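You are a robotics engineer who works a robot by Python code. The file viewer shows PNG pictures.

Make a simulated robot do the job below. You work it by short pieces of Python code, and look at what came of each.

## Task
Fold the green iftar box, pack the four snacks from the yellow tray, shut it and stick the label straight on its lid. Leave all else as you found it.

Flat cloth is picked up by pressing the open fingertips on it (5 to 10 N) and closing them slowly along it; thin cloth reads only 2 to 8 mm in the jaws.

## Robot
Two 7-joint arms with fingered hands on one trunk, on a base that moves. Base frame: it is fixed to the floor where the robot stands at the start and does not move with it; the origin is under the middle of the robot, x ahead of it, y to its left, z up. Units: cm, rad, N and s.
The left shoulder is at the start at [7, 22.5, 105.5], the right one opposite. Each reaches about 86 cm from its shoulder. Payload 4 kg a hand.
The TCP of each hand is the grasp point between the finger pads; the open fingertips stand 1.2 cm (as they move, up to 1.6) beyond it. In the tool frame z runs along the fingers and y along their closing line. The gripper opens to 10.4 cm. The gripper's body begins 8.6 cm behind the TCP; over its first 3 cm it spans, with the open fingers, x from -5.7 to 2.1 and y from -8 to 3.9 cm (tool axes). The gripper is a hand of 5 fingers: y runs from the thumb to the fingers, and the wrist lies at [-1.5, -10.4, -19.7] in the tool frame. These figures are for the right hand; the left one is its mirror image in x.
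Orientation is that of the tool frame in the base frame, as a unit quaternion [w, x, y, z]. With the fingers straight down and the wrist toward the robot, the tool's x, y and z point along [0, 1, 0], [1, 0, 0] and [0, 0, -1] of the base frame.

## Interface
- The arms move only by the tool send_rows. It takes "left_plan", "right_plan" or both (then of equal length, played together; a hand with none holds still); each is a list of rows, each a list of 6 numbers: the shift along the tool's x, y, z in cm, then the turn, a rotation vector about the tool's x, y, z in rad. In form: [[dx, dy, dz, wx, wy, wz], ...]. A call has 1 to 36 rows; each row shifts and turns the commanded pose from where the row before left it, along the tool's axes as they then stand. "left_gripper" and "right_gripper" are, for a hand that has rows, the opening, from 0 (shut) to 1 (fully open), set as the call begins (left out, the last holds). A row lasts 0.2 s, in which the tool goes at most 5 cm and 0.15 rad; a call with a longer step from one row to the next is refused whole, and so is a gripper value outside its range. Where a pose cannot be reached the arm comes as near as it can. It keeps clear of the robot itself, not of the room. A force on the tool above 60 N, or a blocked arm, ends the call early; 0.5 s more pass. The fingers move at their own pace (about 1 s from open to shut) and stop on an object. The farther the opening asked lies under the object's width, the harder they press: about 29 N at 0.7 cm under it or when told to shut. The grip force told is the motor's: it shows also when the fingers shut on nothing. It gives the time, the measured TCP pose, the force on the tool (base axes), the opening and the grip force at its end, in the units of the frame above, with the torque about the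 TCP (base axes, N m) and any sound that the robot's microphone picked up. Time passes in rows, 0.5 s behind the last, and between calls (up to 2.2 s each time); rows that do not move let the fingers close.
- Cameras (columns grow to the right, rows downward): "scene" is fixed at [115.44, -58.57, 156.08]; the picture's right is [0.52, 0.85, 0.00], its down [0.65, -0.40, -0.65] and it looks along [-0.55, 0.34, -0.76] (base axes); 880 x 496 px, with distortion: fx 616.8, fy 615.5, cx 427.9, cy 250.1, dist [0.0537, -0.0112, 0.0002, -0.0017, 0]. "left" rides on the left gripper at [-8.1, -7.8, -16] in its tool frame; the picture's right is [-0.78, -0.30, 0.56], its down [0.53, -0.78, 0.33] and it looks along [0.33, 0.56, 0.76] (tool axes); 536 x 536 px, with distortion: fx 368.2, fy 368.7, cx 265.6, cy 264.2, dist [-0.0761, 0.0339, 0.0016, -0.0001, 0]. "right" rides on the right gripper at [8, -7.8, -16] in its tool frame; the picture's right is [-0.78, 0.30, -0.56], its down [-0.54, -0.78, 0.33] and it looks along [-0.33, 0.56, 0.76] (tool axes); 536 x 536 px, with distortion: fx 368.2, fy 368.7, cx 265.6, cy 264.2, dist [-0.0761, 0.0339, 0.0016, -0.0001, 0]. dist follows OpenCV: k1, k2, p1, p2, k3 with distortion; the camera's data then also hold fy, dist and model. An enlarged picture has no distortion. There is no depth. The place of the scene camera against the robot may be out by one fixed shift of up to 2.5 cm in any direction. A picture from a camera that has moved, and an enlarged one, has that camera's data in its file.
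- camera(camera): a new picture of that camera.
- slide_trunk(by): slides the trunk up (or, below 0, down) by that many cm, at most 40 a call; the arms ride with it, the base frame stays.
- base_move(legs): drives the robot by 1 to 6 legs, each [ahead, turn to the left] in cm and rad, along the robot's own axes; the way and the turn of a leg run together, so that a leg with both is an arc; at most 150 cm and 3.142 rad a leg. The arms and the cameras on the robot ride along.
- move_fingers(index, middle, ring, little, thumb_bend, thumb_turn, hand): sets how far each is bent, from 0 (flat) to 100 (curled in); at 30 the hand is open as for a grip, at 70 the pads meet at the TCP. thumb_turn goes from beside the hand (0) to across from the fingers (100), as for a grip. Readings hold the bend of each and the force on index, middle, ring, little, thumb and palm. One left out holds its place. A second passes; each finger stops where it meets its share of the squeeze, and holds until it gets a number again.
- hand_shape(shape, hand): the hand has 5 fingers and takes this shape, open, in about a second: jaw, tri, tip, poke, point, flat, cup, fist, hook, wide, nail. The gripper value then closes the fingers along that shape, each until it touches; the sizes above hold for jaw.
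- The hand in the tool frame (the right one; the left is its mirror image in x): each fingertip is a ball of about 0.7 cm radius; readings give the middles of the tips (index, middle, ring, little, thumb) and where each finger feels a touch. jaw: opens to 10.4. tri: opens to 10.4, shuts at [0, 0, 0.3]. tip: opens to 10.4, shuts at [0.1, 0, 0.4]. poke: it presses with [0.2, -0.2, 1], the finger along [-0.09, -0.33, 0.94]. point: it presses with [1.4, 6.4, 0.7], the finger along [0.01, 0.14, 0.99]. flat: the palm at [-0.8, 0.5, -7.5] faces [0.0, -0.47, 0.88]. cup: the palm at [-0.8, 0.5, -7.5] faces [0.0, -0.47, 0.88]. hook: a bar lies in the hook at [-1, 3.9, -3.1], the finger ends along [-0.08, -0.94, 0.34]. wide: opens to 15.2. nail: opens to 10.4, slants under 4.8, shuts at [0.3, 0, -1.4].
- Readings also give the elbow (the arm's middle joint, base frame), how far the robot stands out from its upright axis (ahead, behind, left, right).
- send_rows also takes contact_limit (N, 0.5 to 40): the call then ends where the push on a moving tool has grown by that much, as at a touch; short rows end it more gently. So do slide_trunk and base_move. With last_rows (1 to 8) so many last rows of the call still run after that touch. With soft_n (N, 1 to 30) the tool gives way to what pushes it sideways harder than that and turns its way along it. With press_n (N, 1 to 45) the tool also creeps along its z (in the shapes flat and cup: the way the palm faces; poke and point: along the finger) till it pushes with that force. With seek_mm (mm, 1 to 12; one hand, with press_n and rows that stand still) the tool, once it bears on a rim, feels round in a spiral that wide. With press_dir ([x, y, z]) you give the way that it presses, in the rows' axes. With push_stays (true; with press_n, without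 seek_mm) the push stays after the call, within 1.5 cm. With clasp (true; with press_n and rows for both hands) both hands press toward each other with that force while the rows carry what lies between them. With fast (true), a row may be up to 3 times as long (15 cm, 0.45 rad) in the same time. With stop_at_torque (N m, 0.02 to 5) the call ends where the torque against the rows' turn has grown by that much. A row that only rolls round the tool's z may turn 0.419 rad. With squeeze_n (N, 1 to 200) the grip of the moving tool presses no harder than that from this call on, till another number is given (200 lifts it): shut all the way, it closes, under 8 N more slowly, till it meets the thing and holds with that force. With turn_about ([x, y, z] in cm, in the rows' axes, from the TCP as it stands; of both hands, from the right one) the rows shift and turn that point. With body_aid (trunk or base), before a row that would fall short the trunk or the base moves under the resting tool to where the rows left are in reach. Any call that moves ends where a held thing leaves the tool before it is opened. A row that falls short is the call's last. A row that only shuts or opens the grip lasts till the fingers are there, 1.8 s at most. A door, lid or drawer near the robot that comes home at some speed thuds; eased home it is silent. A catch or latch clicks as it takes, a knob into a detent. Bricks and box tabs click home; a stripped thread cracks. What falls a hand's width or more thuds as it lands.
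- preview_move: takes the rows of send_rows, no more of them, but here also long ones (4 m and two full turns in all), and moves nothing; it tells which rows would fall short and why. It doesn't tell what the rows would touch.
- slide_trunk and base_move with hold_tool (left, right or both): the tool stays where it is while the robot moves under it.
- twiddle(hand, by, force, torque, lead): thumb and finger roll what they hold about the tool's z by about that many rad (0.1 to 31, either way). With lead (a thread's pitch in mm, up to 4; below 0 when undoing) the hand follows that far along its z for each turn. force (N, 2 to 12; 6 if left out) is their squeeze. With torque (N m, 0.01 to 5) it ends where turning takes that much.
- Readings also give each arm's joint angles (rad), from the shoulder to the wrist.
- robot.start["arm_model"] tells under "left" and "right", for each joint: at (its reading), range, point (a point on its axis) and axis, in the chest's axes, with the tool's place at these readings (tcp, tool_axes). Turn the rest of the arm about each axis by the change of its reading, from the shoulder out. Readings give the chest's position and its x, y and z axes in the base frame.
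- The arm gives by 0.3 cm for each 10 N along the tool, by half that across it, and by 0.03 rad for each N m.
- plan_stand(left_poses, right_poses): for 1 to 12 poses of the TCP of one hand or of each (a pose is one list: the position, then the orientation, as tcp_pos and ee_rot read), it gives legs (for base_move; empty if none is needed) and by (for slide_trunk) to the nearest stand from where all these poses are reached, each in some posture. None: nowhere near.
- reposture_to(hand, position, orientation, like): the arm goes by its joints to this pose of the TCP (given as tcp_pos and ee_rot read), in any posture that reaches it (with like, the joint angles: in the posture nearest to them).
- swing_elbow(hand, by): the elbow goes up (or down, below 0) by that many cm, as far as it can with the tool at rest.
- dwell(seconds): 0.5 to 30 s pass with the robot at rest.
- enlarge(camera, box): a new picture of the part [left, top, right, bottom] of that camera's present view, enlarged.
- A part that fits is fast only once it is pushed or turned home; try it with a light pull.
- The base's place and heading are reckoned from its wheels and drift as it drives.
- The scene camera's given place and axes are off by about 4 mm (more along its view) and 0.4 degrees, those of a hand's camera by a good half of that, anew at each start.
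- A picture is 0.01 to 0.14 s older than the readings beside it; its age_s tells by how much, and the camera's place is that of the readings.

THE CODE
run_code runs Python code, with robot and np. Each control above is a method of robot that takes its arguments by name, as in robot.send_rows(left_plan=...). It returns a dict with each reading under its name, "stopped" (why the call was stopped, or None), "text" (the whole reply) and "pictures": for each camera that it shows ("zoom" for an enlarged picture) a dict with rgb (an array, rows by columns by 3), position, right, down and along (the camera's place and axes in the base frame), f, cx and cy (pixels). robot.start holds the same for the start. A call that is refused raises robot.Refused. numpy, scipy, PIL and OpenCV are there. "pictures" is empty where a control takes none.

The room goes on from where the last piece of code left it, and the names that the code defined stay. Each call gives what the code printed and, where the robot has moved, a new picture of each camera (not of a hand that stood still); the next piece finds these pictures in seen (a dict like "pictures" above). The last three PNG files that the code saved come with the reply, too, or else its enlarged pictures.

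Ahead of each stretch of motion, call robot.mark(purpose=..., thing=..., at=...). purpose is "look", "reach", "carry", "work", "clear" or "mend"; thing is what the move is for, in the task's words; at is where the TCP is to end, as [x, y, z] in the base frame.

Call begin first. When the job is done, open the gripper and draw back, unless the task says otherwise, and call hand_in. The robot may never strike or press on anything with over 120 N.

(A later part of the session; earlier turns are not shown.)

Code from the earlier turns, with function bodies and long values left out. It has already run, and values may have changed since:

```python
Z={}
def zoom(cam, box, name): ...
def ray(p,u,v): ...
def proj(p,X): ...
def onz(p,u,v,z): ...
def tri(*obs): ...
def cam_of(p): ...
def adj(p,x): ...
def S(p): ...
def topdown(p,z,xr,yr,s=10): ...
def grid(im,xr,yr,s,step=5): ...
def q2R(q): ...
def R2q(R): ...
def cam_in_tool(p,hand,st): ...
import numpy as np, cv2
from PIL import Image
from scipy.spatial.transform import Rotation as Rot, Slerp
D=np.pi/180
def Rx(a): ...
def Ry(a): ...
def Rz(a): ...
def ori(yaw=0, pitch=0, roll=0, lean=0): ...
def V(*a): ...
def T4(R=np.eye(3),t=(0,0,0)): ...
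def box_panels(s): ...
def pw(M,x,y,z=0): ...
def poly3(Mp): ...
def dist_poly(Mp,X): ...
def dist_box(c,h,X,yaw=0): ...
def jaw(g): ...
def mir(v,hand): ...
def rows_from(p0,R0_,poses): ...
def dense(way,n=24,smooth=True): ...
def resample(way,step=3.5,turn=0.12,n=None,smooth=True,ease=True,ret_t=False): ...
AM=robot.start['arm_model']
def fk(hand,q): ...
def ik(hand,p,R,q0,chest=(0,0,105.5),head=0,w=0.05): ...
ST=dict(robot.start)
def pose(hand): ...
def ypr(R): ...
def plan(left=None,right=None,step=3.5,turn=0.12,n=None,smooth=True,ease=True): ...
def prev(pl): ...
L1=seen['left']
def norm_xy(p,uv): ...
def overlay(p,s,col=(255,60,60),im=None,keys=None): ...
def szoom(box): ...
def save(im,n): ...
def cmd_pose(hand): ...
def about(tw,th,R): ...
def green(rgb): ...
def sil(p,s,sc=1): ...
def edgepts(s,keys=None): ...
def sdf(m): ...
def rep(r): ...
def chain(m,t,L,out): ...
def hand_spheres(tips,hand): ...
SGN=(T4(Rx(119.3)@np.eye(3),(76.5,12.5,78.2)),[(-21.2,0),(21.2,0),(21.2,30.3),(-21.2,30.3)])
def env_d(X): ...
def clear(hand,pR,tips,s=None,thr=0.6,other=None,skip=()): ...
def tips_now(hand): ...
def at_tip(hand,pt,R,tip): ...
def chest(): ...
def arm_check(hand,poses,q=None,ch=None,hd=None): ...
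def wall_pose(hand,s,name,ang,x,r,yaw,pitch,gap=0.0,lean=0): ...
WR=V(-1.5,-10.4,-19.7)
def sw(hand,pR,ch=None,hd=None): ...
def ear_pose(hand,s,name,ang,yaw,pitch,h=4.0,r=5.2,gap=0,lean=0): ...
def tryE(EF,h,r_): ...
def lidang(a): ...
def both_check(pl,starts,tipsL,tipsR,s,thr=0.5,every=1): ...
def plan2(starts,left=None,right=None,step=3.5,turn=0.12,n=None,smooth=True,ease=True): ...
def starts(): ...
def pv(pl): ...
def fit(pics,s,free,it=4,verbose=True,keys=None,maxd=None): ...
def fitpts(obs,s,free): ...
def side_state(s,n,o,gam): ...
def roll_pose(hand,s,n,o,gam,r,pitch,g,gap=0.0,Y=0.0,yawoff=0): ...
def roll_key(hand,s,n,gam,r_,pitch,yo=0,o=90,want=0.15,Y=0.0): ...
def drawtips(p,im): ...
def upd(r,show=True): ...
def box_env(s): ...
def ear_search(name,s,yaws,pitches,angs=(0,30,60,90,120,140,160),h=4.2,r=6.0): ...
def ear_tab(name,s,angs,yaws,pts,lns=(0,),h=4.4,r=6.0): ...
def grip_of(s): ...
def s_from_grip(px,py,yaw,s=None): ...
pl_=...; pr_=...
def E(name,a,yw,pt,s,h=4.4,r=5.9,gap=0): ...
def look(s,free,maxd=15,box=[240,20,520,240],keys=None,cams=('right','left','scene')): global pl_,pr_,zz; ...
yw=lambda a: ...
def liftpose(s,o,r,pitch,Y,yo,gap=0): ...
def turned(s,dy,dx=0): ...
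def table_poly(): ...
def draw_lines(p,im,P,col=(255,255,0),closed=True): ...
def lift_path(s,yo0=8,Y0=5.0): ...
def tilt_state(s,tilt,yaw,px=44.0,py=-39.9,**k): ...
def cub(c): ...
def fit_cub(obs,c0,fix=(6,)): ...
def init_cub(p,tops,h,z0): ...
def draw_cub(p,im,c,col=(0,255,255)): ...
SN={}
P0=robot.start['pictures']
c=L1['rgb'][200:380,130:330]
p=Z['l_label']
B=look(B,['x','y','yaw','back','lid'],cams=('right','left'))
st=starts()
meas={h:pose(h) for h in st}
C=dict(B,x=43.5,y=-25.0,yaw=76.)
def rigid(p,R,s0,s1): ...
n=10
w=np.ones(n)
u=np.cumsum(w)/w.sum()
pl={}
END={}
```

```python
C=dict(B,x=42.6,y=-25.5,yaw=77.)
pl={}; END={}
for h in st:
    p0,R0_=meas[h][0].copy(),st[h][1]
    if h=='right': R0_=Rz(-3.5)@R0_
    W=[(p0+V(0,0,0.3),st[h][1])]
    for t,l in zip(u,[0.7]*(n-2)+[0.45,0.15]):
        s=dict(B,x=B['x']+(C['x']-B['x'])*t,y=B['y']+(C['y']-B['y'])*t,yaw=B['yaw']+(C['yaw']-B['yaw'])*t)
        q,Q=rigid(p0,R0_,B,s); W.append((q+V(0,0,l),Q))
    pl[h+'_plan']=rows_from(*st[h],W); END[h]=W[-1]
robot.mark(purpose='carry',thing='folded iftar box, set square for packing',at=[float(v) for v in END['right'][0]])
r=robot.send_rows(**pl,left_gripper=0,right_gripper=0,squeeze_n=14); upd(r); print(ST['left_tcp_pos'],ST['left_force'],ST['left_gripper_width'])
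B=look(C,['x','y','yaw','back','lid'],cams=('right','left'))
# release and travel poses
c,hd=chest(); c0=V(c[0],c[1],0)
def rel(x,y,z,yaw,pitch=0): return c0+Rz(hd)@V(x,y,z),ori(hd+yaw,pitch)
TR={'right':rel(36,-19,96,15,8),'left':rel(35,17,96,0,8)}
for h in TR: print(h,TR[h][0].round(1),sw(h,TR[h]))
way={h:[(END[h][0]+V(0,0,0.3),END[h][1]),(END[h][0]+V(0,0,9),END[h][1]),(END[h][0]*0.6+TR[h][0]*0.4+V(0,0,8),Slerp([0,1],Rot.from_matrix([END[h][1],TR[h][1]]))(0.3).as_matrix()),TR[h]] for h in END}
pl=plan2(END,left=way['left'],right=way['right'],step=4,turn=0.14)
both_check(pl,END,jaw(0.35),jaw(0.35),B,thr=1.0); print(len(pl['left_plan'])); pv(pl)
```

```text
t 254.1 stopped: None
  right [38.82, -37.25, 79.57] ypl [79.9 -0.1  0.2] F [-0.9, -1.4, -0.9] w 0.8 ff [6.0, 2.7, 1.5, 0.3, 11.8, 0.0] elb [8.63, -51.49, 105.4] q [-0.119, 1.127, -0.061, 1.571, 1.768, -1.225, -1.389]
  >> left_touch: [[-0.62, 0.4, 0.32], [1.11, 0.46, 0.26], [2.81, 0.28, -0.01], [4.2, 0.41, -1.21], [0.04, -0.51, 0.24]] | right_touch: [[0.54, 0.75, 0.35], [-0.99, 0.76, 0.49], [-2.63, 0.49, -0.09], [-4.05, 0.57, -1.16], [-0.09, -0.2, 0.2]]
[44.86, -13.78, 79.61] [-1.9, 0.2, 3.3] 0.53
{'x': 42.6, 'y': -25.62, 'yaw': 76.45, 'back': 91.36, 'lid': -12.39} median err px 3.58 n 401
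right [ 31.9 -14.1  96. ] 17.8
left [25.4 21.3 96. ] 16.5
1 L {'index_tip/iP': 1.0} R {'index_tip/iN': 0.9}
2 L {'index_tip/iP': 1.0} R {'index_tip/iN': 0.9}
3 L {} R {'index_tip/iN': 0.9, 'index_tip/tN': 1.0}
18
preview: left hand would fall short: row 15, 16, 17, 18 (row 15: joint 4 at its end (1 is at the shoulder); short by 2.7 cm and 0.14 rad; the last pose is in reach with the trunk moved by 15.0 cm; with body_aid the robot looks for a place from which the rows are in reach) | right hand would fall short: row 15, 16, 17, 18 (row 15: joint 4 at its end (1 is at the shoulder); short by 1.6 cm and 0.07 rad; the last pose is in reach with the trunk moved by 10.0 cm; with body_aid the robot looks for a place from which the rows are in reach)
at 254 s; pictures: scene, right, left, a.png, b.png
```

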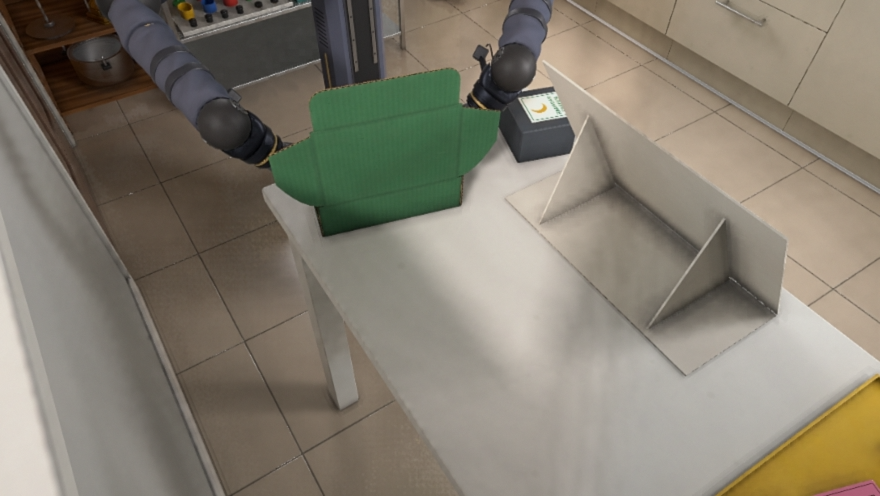

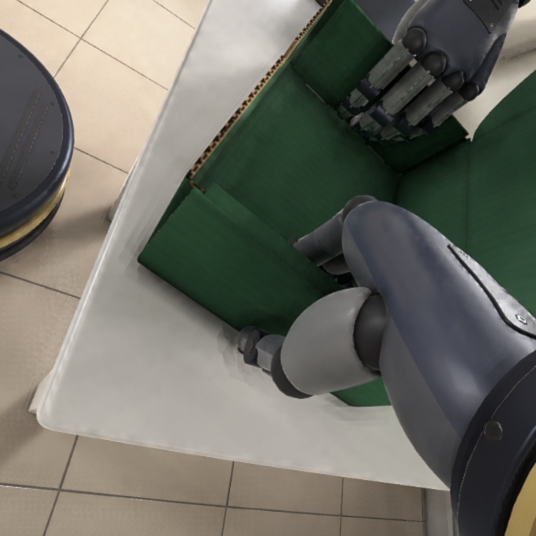

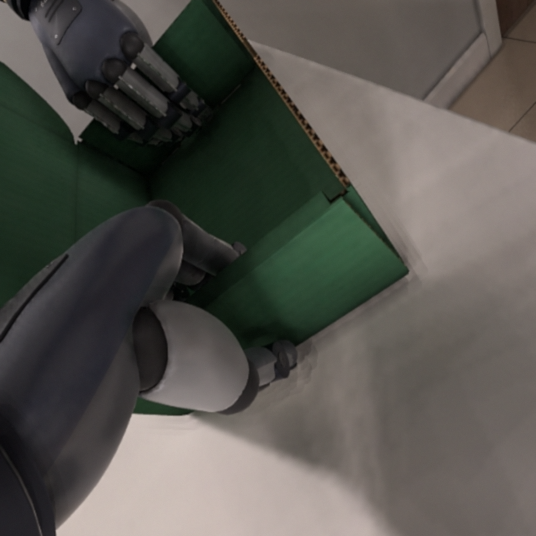

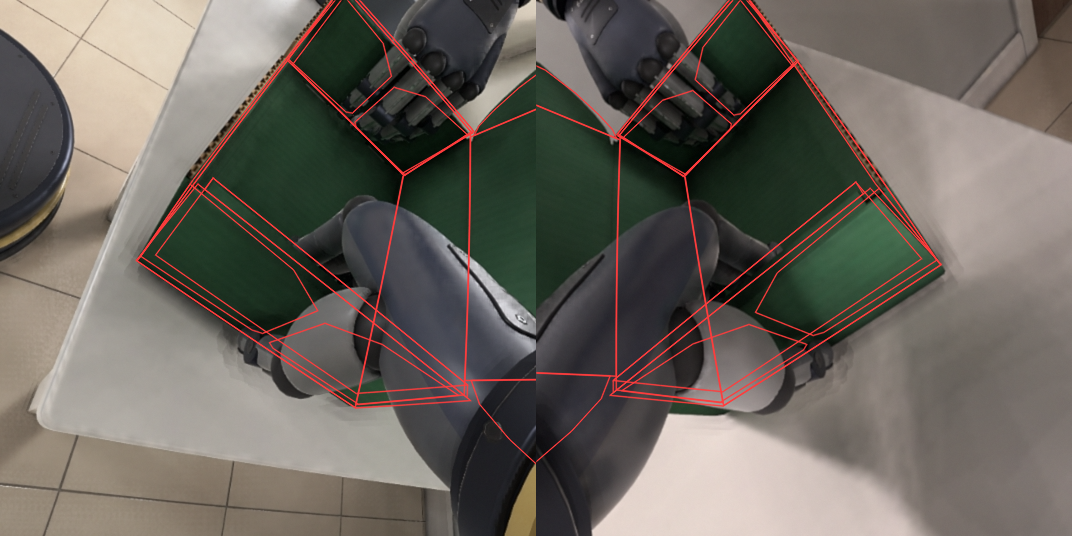

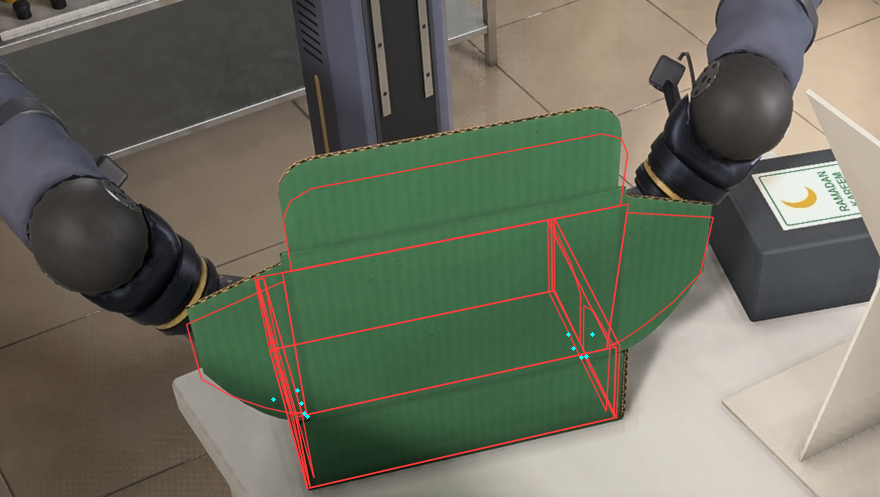

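```python
B['lid']=-3; B['back']=89
def arm_env(hand,q,ch,hd):
    _,_,pts=fk(hand,q); P=pts@Rz(hd).T+np.array(ch)
    S_=np.vstack([np.linspace(P[1],P[3],12),np.linspace(P[3],P[5],12)])
    return round(float(dist_poly(SGN,S_).min()-5),1), round(float(165-S_[:,0].max()-5),1), P[3].round(0)
def grasp_pose(k,yaw,z=79.6): c=SN[k]; return V(c[0],c[1],z),ori(yaw,0)
qR0=np.array([0.33,0.3,-0.45,1.77,0.12,-1.35,0.4]); 
print(ST['left_joint angles'],AM['left']['range'])
for ch,hd in[((120,48,130),-90),((123,47,130),-100),((121,47,130),-100),((123,47,120),-100)]:
    print(ch,hd)
    for q0 in (qR0,np.array([0.2,0.9,-0.3,1.4,1.2,-1.4,-1.0])):
        q=q0
        for k,yaw in(('sherbet',-18),('cutlets',-83)):
            w=grasp_pose(k,yaw); q,e,_=ik('right',*w,q,ch,hd); print('  R',k,round(e,2),sw('right',w,ch,hd),q.round(2),arm_env('right',q,ch,hd))
    q=np.array([0.33,0.3,-0.45,1.77,0.12,-1.35,0.4])
    for k,yaw in(('halwa',-77),('dates',-107)):
        w=grasp_pose(k,yaw); q,e,_=ik('left',*w,q,ch,hd); print('  L',k,round(e,2),sw('left',w,ch,hd),q.round(2),arm_env('left',q,ch,hd))
```

```text
[1.105, -0.218, -1.452, 0.733, 1.749, -1.047, -1.267] [[-1.15192, 2.96706], [-0.40143, 2.56563], [-2.56563, 2.56563], [0.03491, 2.51327], [-2.86234, 2.86234], [-2.00713, 2.00713], [-3.00197, 3.00197]]
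(120, 48, 130) -90
  R sherbet 0.0 54.6 [ 0.46  0.09 -0.61  1.23  0.79 -1.1  -0.84] (5.0, 49.1, array([ 96.,  25., 101.]))
  R cutlets 0.0 58.3 [ 0.51 -0.19 -0.44  0.99 -0.2  -0.92  0.44] (11.3, 41.6, array([104.,  24., 103.]))
  R sherbet 0.0 54.6 [ 0.47  0.1  -0.63  1.23  0.81 -1.09 -0.82] (4.9, 49.1, array([ 95.,  25., 101.]))
  R cutlets 0.0 58.3 [ 0.52 -0.18 -0.46  0.99 -0.18 -0.93  0.46] (11.2, 41.6, array([104.,  23., 103.]))
  L halwa 0.0 44.4 [ 0.04  0.16 -0.51  1.74 -0.29 -1.23  0.81] (29.7, 13.3, array([147.,  38.,  97.]))
  L dates 0.0 39.8 [-0.06  0.29 -0.77  1.93 -0.17 -1.12  0.58] (30.0, 9.3, array([151.,  42.,  98.]))
(123, 47, 130) -100
  R sherbet 0.0 56.6 [ 0.5  -0.04 -0.63  1.11  0.78 -1.14 -0.97] (6.1, 49.1, array([ 99.,  26., 102.]))
  R cutlets 0.0 60.0 [ 0.55 -0.3  -0.49  0.85 -0.18 -0.86  0.35] (12.5, 41.6, array([107.,  24., 104.]))
  R sherbet 0.0 56.6 [ 0.53 -0.01 -0.7   1.11  0.84 -1.11 -0.94] (5.7, 49.1, array([ 98.,  26., 102.]))
  R cutlets 0.0 60.0 [ 0.57 -0.27 -0.56  0.85 -0.14 -0.86  0.4 ] (12.2, 41.6, array([106.,  24., 104.]))
  L halwa 0.0 41.8 [-0.08  0.19 -0.43  1.85 -0.36 -1.28  0.91] (29.7, 10.5, array([150.,  36.,  97.]))
  L dates 0.0 38.1 [-0.18  0.3  -0.7   2.   -0.29 -1.15  0.7 ] (30.0, 6.9, array([153.,  39.,  98.]))
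(121, 47, 130) -100
  R sherbet 0.0 57.0 [ 0.51 -0.08 -0.65  1.08  0.76 -1.12 -0.95] (5.8, 49.1, array([ 98.,  26., 102.]))
  R cutlets 0.0 60.6 [ 0.58 -0.32 -0.54  0.79 -0.19 -0.84  0.42] (12.1, 41.6, array([106.,  24., 105.]))
  R sherbet 0.0 57.0 [ 0.54 -0.05 -0.72  1.08  0.81 -1.09 -0.92] (5.6, 49.1, array([ 97.,  26., 103.]))
  R cutlets 0.0 60.6 [ 0.6  -0.3  -0.6   0.79 -0.15 -0.85  0.46] (11.7, 41.6, array([105.,  23., 105.]))
  L halwa 0.0 41.2 [-0.11  0.22 -0.38  1.87 -0.32 -1.26  0.88] (29.7, 11.4, array([149.,  37.,  98.]))
  L dates 0.0 37.3 [-0.22  0.34 -0.65  2.03 -0.26 -1.12  0.67] (30.0, 7.6, array([152.,  40.,  99.]))
(123, 47, 120) -100
  R sherbet 0.0 51.9 [ 0.57  0.01 -0.65  1.38  0.8  -1.36 -0.76] (4.6, 49.1, array([97., 25., 93.]))
  R cutlets 0.0 55.5 [ 0.59 -0.24 -0.57  1.18 -0.08 -1.18  0.36] (10.5, 41.6, array([105.,  24.,  94.]))
  R sherbet 0.0 51.9 [ 0.59  0.04 -0.7   1.38  0.84 -1.33 -0.73] (4.3, 49.1, array([96., 25., 94.]))
  R cutlets 0.0 55.5 [ 0.61 -0.21 -0.62  1.18 -0.04 -1.18  0.39] (10.1, 41.6, array([104.,  23.,  95.]))
  L halwa 0.0 35.1 [ 0.    0.2  -0.42  2.11 -0.29 -1.59  0.8 ] (29.7, 10.7, array([149.,  33.,  88.]))
  L dates 0.0 30.6 [-0.1   0.28 -0.7   2.28 -0.22 -1.49  0.61] (30.0, 7.9, array([152.,  36.,  88.]))
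at 254 s; pictures: none, as the robot has not moved
```

```python
TR={'right':rel(44,-11,93,15,0),'left':rel(44,13.5,93,-5,0)}
for h in TR: print(h,TR[h][0].round(1),sw(h,TR[h]))
st=starts()
def sl(Ra,Rb,t): return Slerp([0,1],Rot.from_matrix([Ra,Rb]))(t).as_matrix()
way={}
for h in st:
    p,R=st[h]; mid=p*0.62+TR[h][0]*0.38; mid[2]=92.3
    way[h]=[(p+V(0,0,0.3),R),(p+V(0,0,9.0),R),(mid,sl(R,TR[h][1],0.35)),TR[h]]
pl=plan2(st,left=way['left'],right=way['right'],step=4,turn=0.14)
pl={k:[[0]*6]+v for k,v in pl.items()}
both_check(pl,st,jaw(0.4),jaw(0.4),B,thr=1.2); print(len(pl['left_plan']))
if pv(pl):
    robot.mark(purpose='clear',thing='folded iftar box',at=[float(v) for v in TR['right'][0]])
    upd(robot.send_rows(**pl,left_gripper=0.4,right_gripper=0.4)); print(ST['left_elbow'],ST['right_elbow'],ST['stands out'])
    B=look(B,['x','y','yaw','back','lid'],cams=('right','scene'),maxd=20)
```

```text
right [-25.1 -42.2  93. ] 33.5
left [ -0.9 -46.5  93. ] 60.1
1 L {'index_tip/base': 0.4, 'middle_tip/base': 0.4, 'thumb_tip/table': 0.6, 'index_tip/table': 0.7} R {'middle_tip/base': 0.2, 'index_tip/base': 0.3, 'middle_tip/table': 0.5, 'index_tip/table': 0.6}
26
preview: left hand would fall short: row 14, 15, 16, 17, 18, 19, 20, 21, 22, 23, 24, 25, 26 (row 14: the arm would meet the robot's body; short by 0.7 cm and 0.0 rad; no clear posture reaches the last pose from here; with body_aid the robot looks for a place from which the rows are in reach) | right hand would fall short: row 13, 14, 15, 18, 19, 20, 21, 22 (row 13: joint 4 at its end (1 is at the shoulder); short by 2.2 cm and 0.122 rad; another posture of the arm reaches the last pose; with body_aid the robot looks for a place from which the rows are in reach)
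at 254 s; pictures: scene
```

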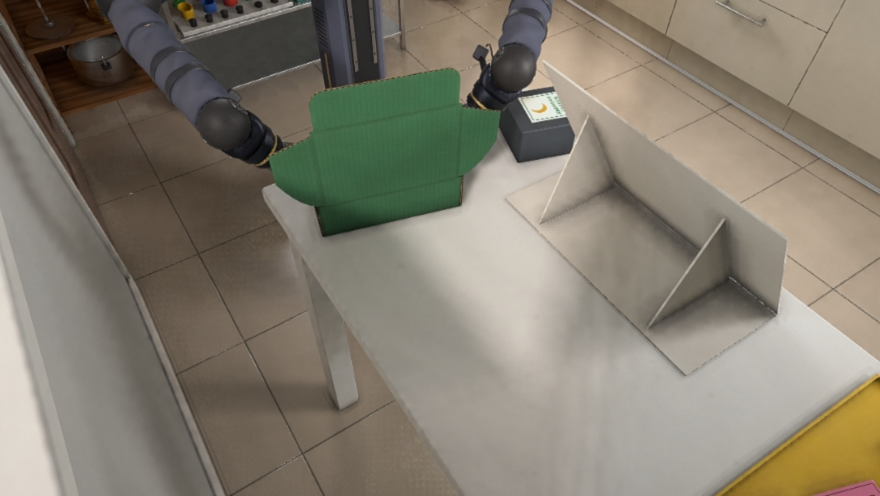

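```python
def rel(x,y,z,yaw,pitch=0):
    c,h=chest(); return V(c[0],c[1],0)+Rz(h)@V(x,y,z),ori(h+yaw,pitch)
TR={'right':rel(44,-11,93,15,0),'left':rel(44,13.5,93,-5,0)}
for h in TR: print(h,TR[h][0].round(1),sw(h,TR[h]))
st=starts(); way={}
for h in st:
    p,R=st[h]; mid=p*0.62+TR[h][0]*0.38; mid[2]=92.3
    way[h]=[(p+V(0,0,0.3),R),(p+V(0,0,9.0),R),(mid,sl(R,TR[h][1],0.35)),TR[h]]
pl=plan2(st,left=way['left'],right=way['right'],step=4,turn=0.14)
pl={k:[[0]*6]+v for k,v in pl.items()}
both_check(pl,st,jaw(0.4),jaw(0.4),B,thr=1.5); print(len(pl['left_plan'])); pv(pl)
```

```text
right [38.6 -5.  93. ] 29.2
left [34.9 19.2 93. ] 28.5
1 L {'index_tip/base': 0.4, 'middle_tip/base': 0.4, 'thumb_tip/table': 0.6, 'index_tip/table': 0.7} R {'middle_tip/base': 0.2, 'index_tip/base': 0.3, 'middle_tip/table': 0.5, 'index_tip/table': 0.6}
2 L {'index_tip/iP': 1.3, 'middle_tip/iP': 1.4} R {'index_tip/iN': 1.3, 'middle_tip/iN': 1.5}
3 L {'index_tip/iP': 1.3, 'index_tip/tP': 1.4, 'middle_tip/tP': 1.4, 'middle_tip/iP': 1.4} R {'index_tip/iN': 1.3, 'middle_tip/iN': 1.5}
4 L {} R {'index_tip/tN': 1.4, 'index_tip/iN': 1.4, 'middle_tip/tN': 1.5, 'middle_tip/iN': 1.5}
18
preview: every row is in reach
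at 254 s; pictures: scene
```

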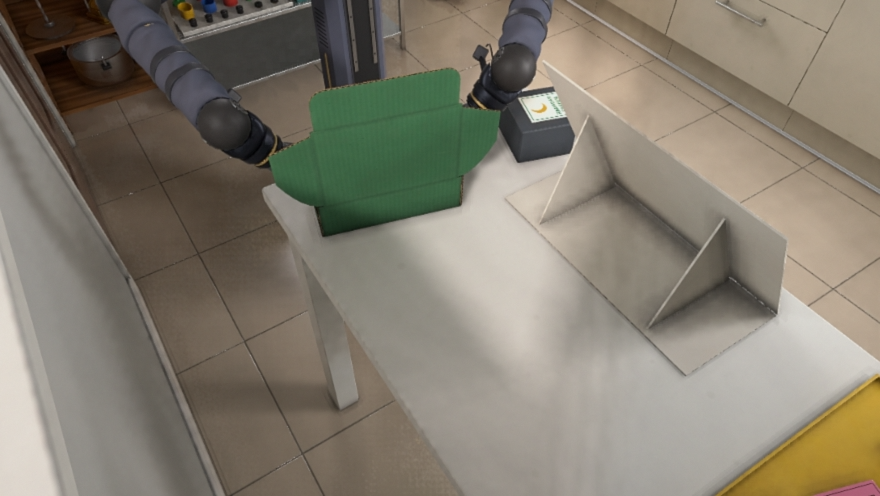

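```python
robot.mark(purpose='clear',thing='folded iftar box',at=[float(v) for v in TR['right'][0]])
upd(robot.send_rows(**pl,left_gripper=0.4,right_gripper=0.4)); print(ST['left_elbow'],ST['right_elbow'],ST['stands out'],ST['left_tcp_pos'])
B=look(B,['x','y','yaw','back','lid'],cams=('right','scene'),maxd=20)
```

```text
t 260.7 stopped: None
  right [38.3, -5.09, 92.93] ypl [23.8  0.5 -0.4] F [0.5, 0.5, -0.2] w 4.04 ff [0.0, 0.0, 0.0, 0.0, 0.0, 0.0] elb [22.01, -35.94, 96.13] q [0.539, 0.567, -0.724, 2.335, 0.449, -1.719, 0.738]
[14.52, 49.64, 112.56] [22.01, -35.94, 96.13] [50.4, 27.0, 53.3, 46.9] [34.51, 19.37, 92.84]
{'x': 42.92, 'y': -25.37, 'yaw': 76.51, 'back': 85.61, 'lid': 1.6} median err px 0.64 n 323
at 261 s; pictures: scene, right, left, a.png, b.png
```

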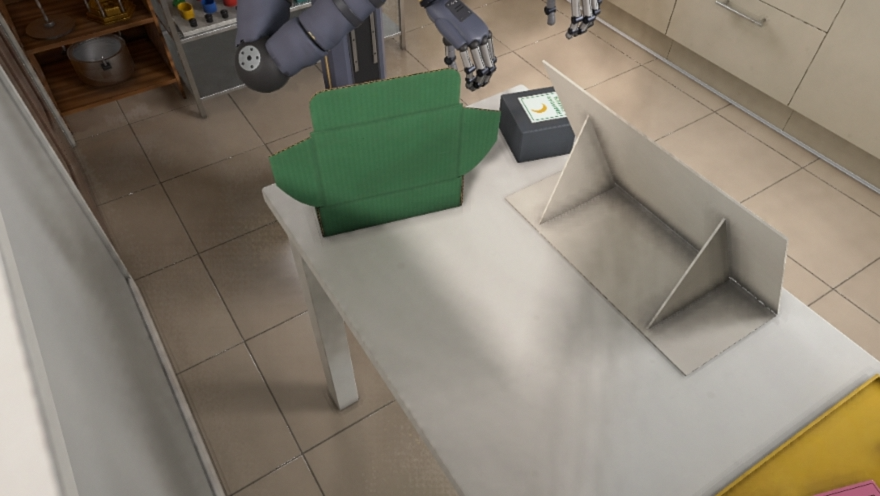

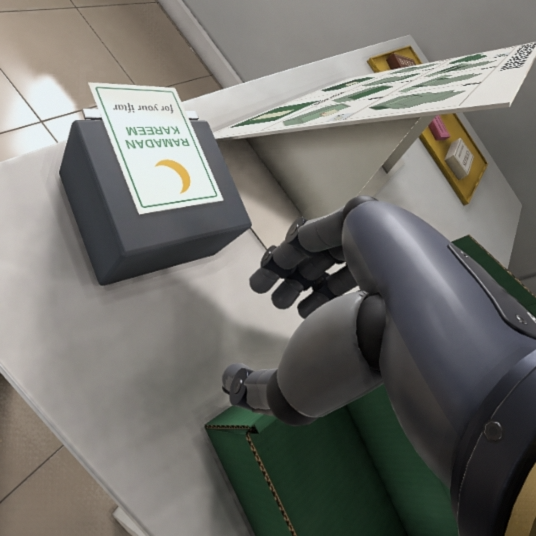

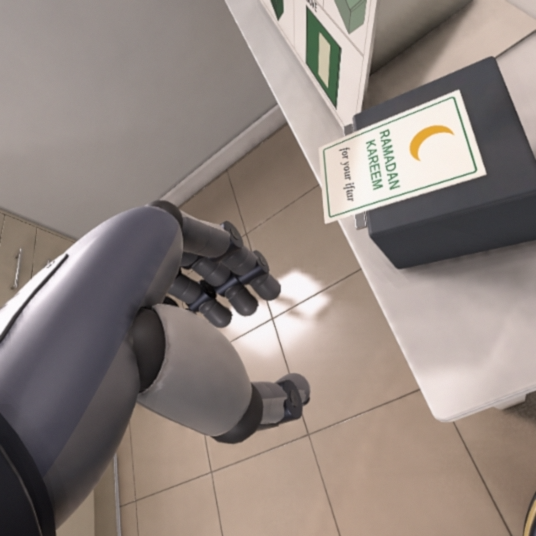

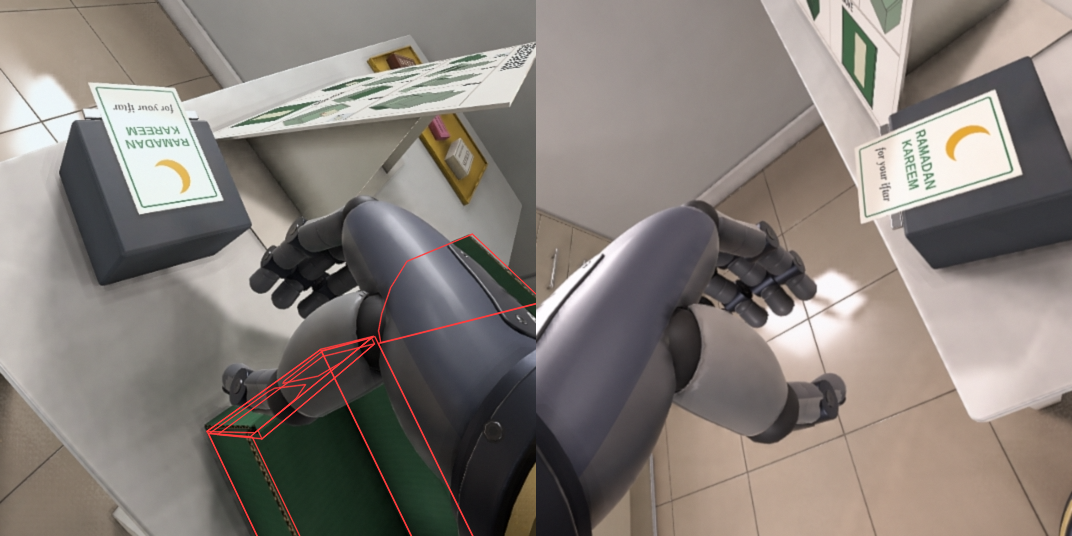

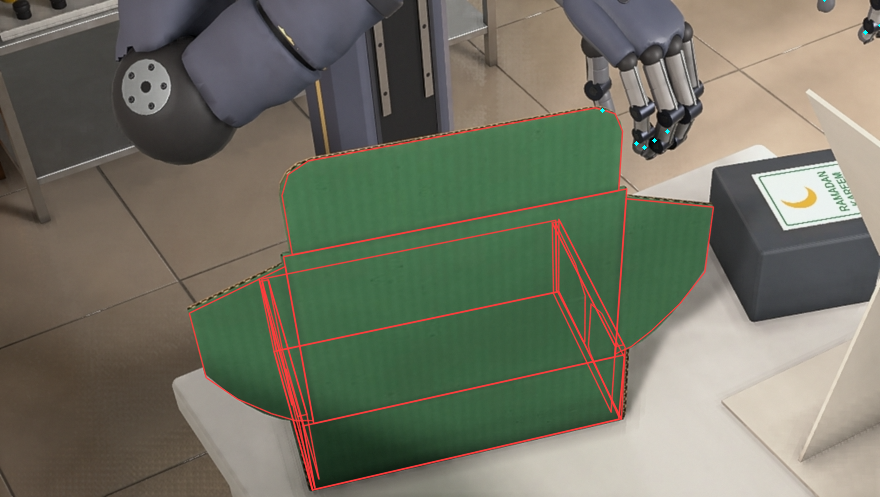

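```python
a=zoom('left',[290,50,520,280],'lab_l'); b=zoom('right',[50,70,270,290],'lab_r'); c=szoom([490,75,590,170]); Z['lab_s']=c
save(cv2.resize(a['rgb'],None,fx=2,fy=2,interpolation=cv2.INTER_CUBIC),'a'); save(cv2.resize(b['rgb'],None,fx=2,fy=2,interpolation=cv2.INTER_CUBIC),'b'); save(c['rgb'],'c')
```

```text
lab_l (536, 536, 3) 817.4 -54.3 498.9
lab_r (536, 536, 3) 863.8 525.4 474.1
at 261 s; pictures: a.png, b.png, c.png
```

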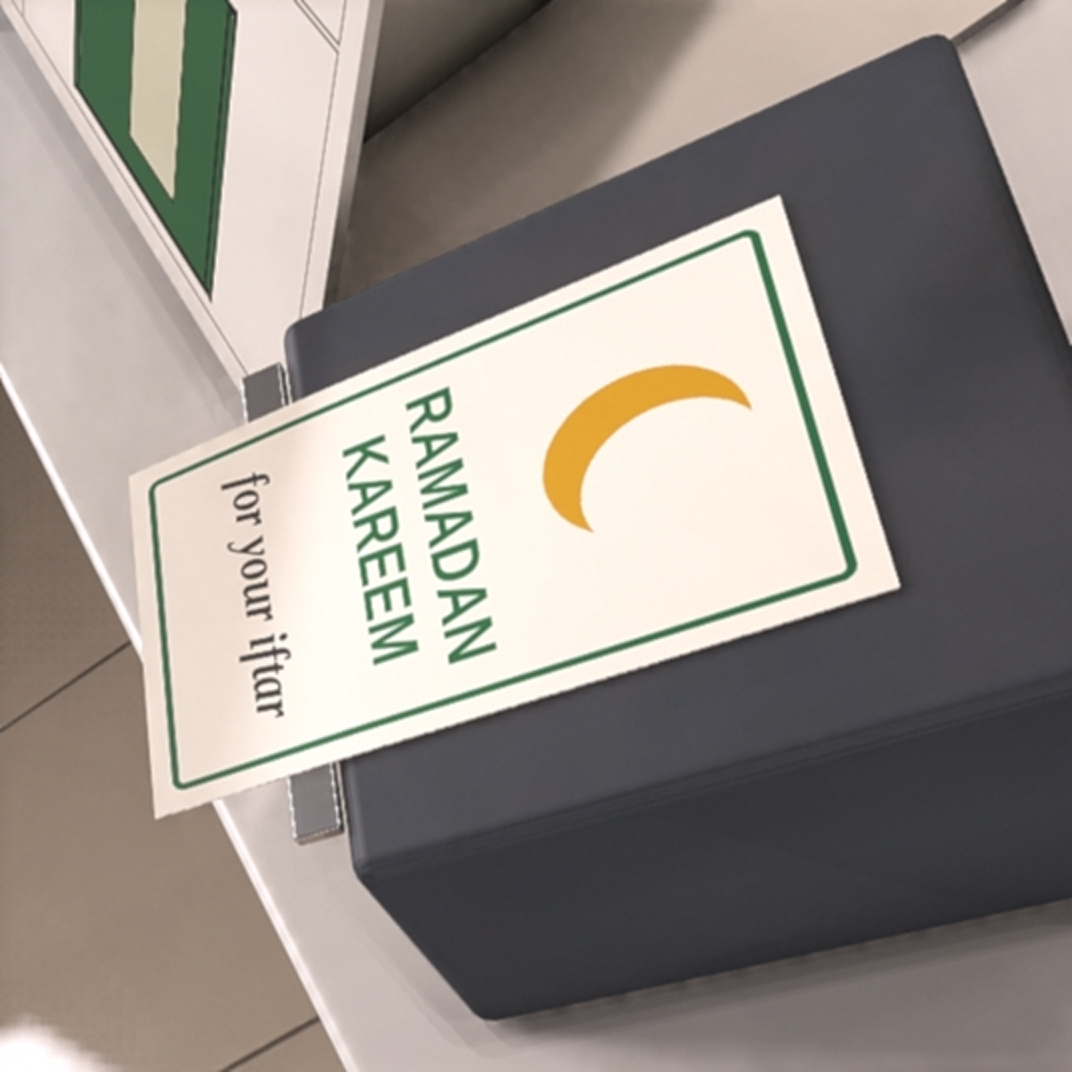

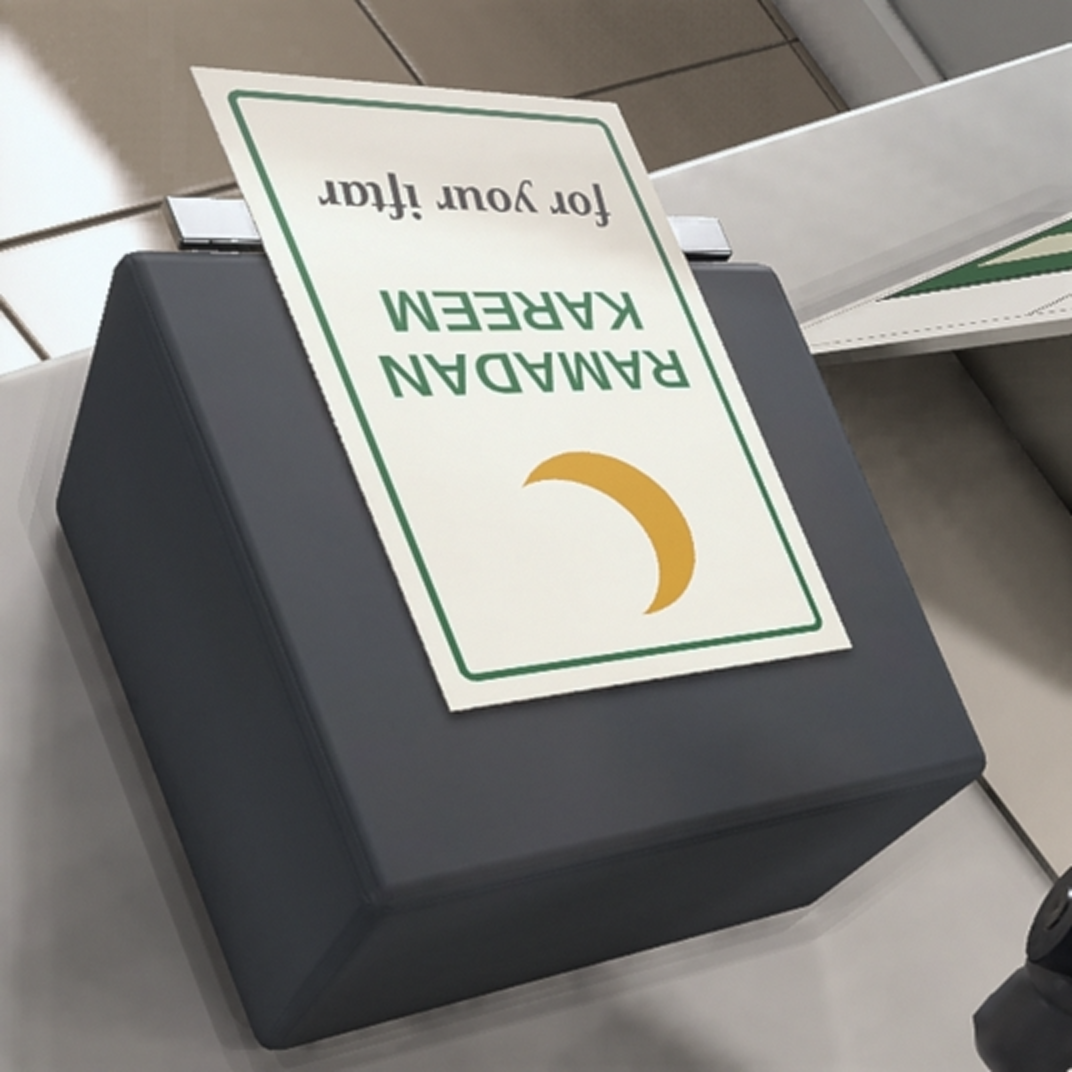

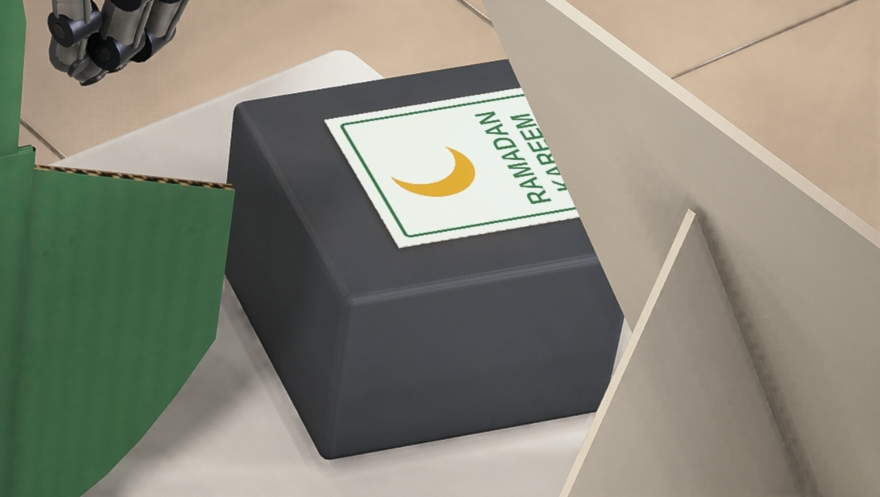

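```python
a,b,c=Z['lab_l'],Z['lab_r'],Z['lab_s']
h2=lambda u:((u[0]-0.5)/2,(u[1]-0.5)/2)
LP={'BL':((129,476),(616,103)),'BR':((156,819),(191,67)),'TL':((780,195),(852,647)),'TR':((900,587),(449,712)),
'barL_out':((243,378),(719,217)),'barR_out':((296,840),(166,198)),'barR_in':((342,830),(181,243)),'blk_nearL':((366,868),(127,258))}
LAB={}
for k,(u,v) in LP.items():
    LAB[k],e=tri((a,*h2(u)),(b,*h2(v))); print(k,LAB[k],e)
print('scene',tri((a,*h2(LP['TL'][0])),(b,*h2(LP['TL'][1])),(c,400,247)),tri((a,*h2(LP['TR'][0])),(b,*h2(LP['TR'][1])),(c,324,119)))
d=(LAB['BL']+LAB['BR'])/2-(LAB['TL']+LAB['TR'])/2; print(np.linalg.norm(d),np.degrees(np.arctan2(d[1],d[0])),np.linalg.norm(LAB['BL']-LAB['BR']),np.linalg.norm(LAB['TL']-LAB['TR']))
u=d/np.linalg.norm(d); print('overhang past bar',((LAB['BL']+LAB['BR'])/2-(LAB['barL_out']+LAB['barR_out'])/2)@u)
print([onz(pl_,*u_,0).round(0) for u_ in [(180,205),(230,168),(283,125)]],[onz(pr_,*u_,0).round(0) for u_ in [(160,5),(215,75)]])
```

```text
BL [52.03 14.1  84.94] [0.1, 0.1]
BR [44.7  16.37 84.75] [0.2, 0.2]
TL [48.2   2.99 85.58] [0.09, 0.09]
TR [41.    5.15 85.44] [0.18, 0.18]
barL_out [52.28 11.33 85.12] [0.11, 0.11]
barR_out [42.78 14.28 84.82] [0.22, 0.22]
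barR_in [42.51 13.53 84.81] [0.22, 0.22]
blk_nearL [41.55 13.45 84.92] [0.21, 0.21]
scene (array([48.38,  3.03, 85.42]), [0.15, 0.06, 0.11]) (array([41.05,  5.19, 85.41]), [0.21, 0.15, 0.1])
11.80146918819856 71.36514722878616 7.675799632611574 7.518324281380794
overhang past bar 2.5723788721456624
[array([162., 101.,   0.]), array([162.,  67.,  -0.]), array([164.,  35.,   0.])] [array([163., 109.,   0.]), array([165.,  69.,   0.])]
at 261 s; pictures: none, as the robot has not moved
```

```python
def drive_sim(legs,p=None):
    x,y,h=ST['robot x, y, heading'] if p is None else p; out=[]
    for d,a in legs:
        for i in range(20):
            x+=d/20*np.cos(h+a/40); y+=d/20*np.sin(h+a/40); h+=a/20; out.append((x,y,h))
    return np.array(out)
def body_pts():
    x,y,h=ST['robot x, y, heading']; P=[];Rr=[]
    for hand in('left','right'):
        p,R=pose(hand); N,X,r=hand_spheres(np.array(mir(ST[hand+'_fingertips'],hand)),hand); P+=list(X@R.T+p); Rr+=list(r)
        e=np.array(ST[hand+'_elbow']); w=p+R@mir(WR,hand); c,hd_=chest(); s=c+Rz(hd_)@V(7,22.5 if hand=='left' else -22.5,0)
        for q in np.vstack([np.linspace(s,e,6),np.linspace(e,w,6)]): P.append(q); Rr.append(6)
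    return (np.array(P)-V(x,y,0))@Rz(h/D),np.array(Rr)
def drive_check(legs,s=None):
    T=drive_sim(legs); P,r=body_pts(); m={}
    for x,y,h in T:
        X=P@Rz(h/D).T+V(x,y,0); E_=env_d(X); E_['farwall']=163-X[:,0]; E_['cab']=155-X[:,1]
        if s is not None: E_['box']=np.min([dist_poly(Mp,X) for Mp in box_panels(s).values()],0)
        for k,d in E_.items(): m[k]=min(m.get(k,99),round(float((d-r).min()),1))
        for k,c in(('legNL',(36,10.5)),('legFL',(143,13.5)),('legNR',(37.8,-39))): m[k]=min(m.get(k,99),round(float(np.hypot(x-c[0],y-c[1])-27-4),1))
    print('end',T[-1][:2].round(1),round(T[-1][2]/D,1),m)
robot.mark(purpose='reach',thing='snacks in the yellow tray',at=[112,2,93])
upd(robot.swing_elbow(hand='left',by=-22),False); print(ST['left_elbow'],ST['stands out'],ST['left_tcp_pos'],ST['stopped'])
legs=[[0,86*D-ST['robot x, y, heading'][2]],[126,-86*D],[54.5,-80*D]]
drive_check(legs,B)
```

```text
[6.95, 34.68, 90.49] [50.3, 27.0, 40.0, 46.9] [34.5, 19.32, 92.85] None
end [115.6  45.1] -80.0 {'table': 11.6, 'leg': 17.8, 'block': 4.9, 'sign': 5.6, 'wall': 36.1, 'farwall': 5.5, 'cab': 37.2, 'box': 4.6, 'legNL': 8.5, 'legFL': 10.9, 'legNR': 27.6}
at 263 s; pictures: scene
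```

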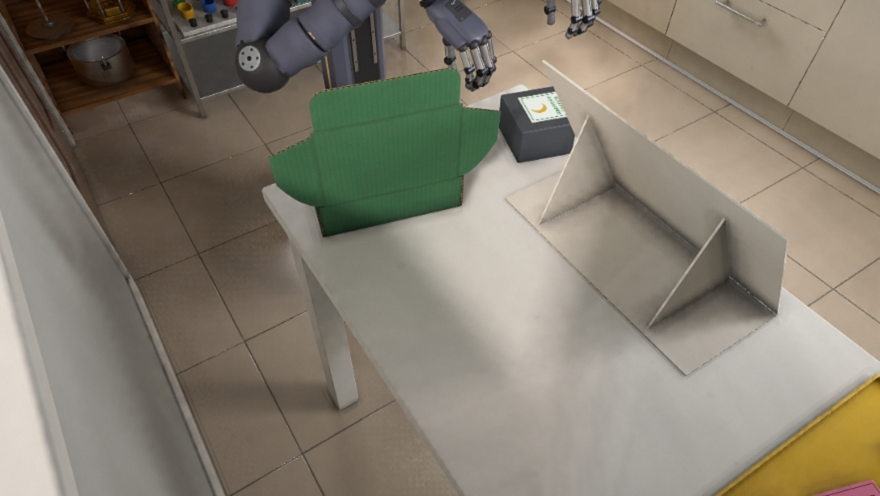

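```python
r=robot.base_move(legs=legs[:2]); upd(r,False); print(r['stopped'],ST['robot x, y, heading'],ST['t'],ST['left_tcp_pos'],ST['right_tcp_pos'])
pr_=robot.camera(camera='right')['pictures']['right']; pl_=robot.camera(camera='left')['pictures']['left']
T=table_poly()
im=draw_lines(pr_,pr_['rgb'].copy(),T); 
for c in SN.values(): draw_cub(pr_,im,c)
im=draw_lines(pr_,im,np.array([[163,-60,0],[163,150,0.]]),closed=False)
im2=draw_lines(pl_,pl_['rgb'].copy(),np.array([[163,-60,0],[163,150,0.]]),closed=False)
save(np.hstack([im2,im]),'a')
ps=S(robot.camera(camera='scene')['pictures']['scene']); save(drawtips(ps,ps['rgb'].copy()),'b')
```

```text
None [78.79, 77.91, 0.007] 272.7 [122.28, 91.21, 92.85] [122.57, 66.75, 92.72]
at 273 s; pictures: scene, right, left, a.png, b.png
```

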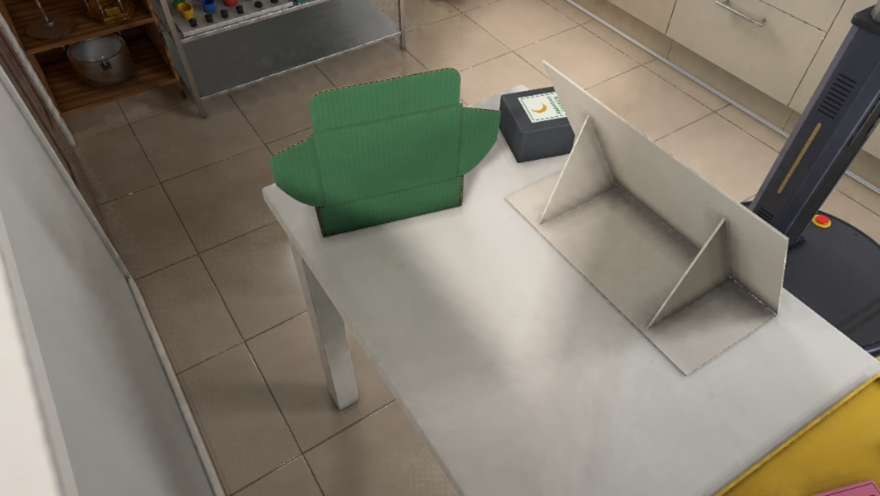

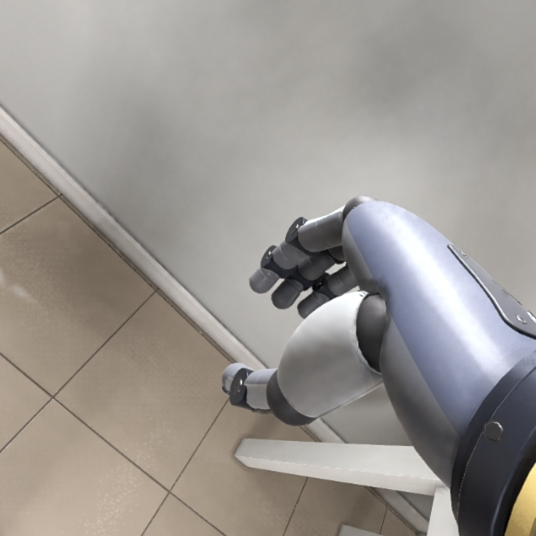

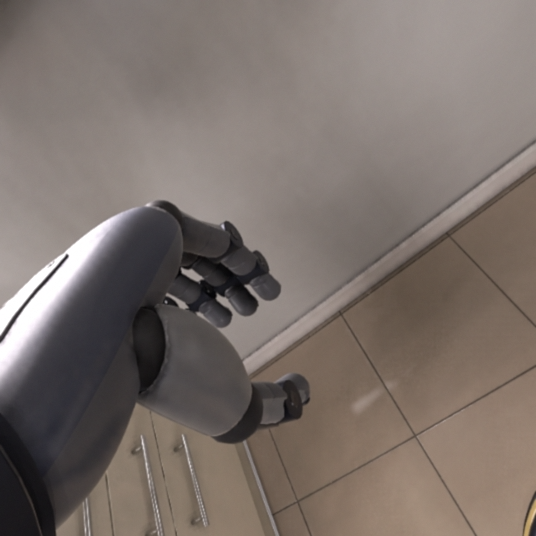

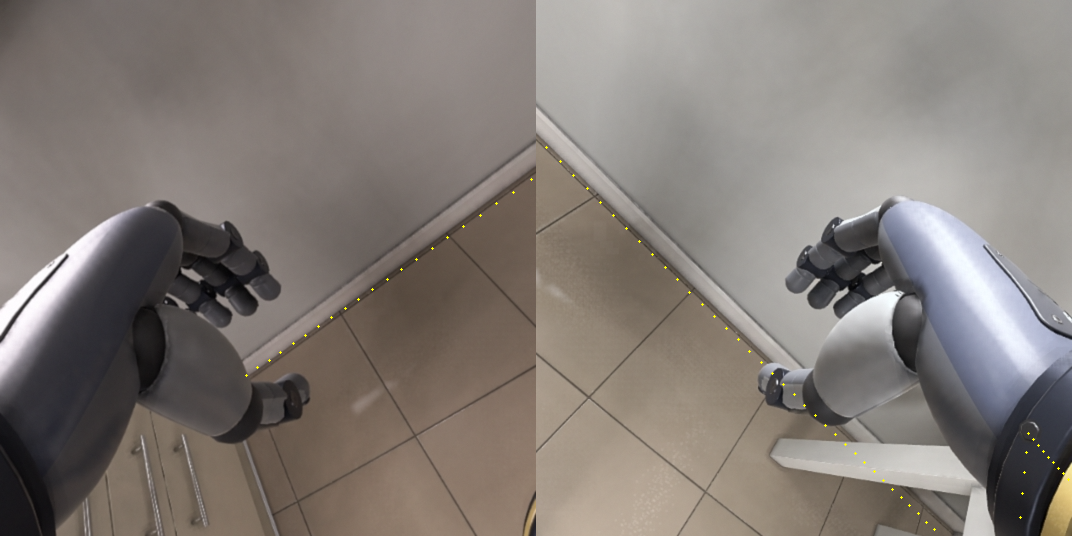

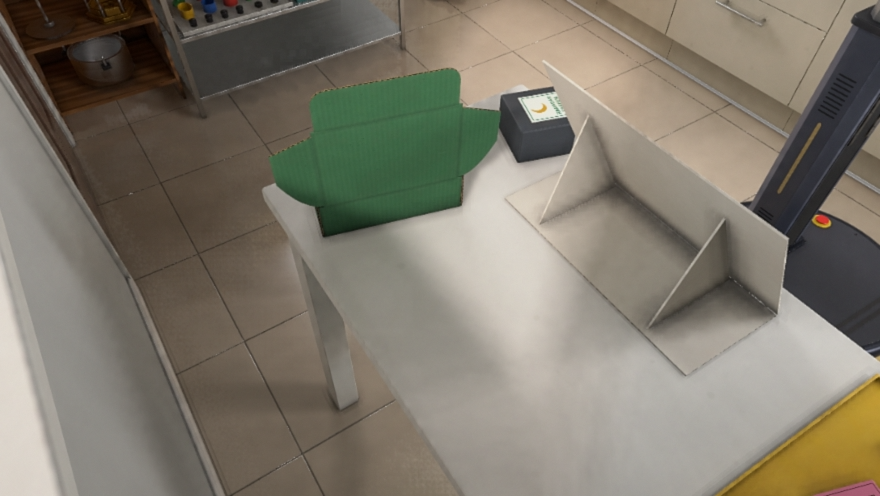

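```python
print([onz(pr_,*u,0).round(1) for u in [(234,457),(244,439),(246,468)]], onz(pr_,436,489,77.9).round(1))
legs=[[53,-80.4*D]]; drive_check(legs)
r=robot.base_move(legs=legs); upd(r,False); print(r['stopped'],ST['robot x, y, heading'],ST['t'],ST['left_tcp_pos'],ST['right_tcp_pos'],ST['left_elbow'],ST['right_elbow'])
pr_=robot.camera(camera='right')['pictures']['right']; pl_=robot.camera(camera='left')['pictures']['left']
ims=[]
for p in(pl_,pr_):
    im=draw_lines(p,p['rgb'].copy(),T)
    for c in SN.values(): draw_cub(p,im,c)
    ims.append(im)
save(np.hstack(ims),'a')
ps=S(robot.camera(camera='scene')['pictures']['scene']); save(drawtips(ps,ps['rgb'].copy()),'b')
```

```text
[array([142.8,  16.6,   0. ]), array([148.9,  16.7,   0. ]), array([142.7,  11.1,   0. ])] [134.4  30.3  77.9]
end [116.3  46.7] -80.0 {'table': 12.1, 'leg': 64.6, 'block': 25.1, 'sign': 7.1, 'wall': 71.0, 'farwall': 5.0, 'cab': 39.8, 'legNL': 50.2, 'legFL': 11.6, 'legNR': 85.2}
None [115.7, 45.44, -1.433] 277.0 [135.74, 4.37, 92.98] [111.49, 0.41, 92.95] [151.33, 31.93, 90.72] [80.43, 17.21, 95.92]
at 277 s; pictures: scene, right, left, a.png, b.png
```

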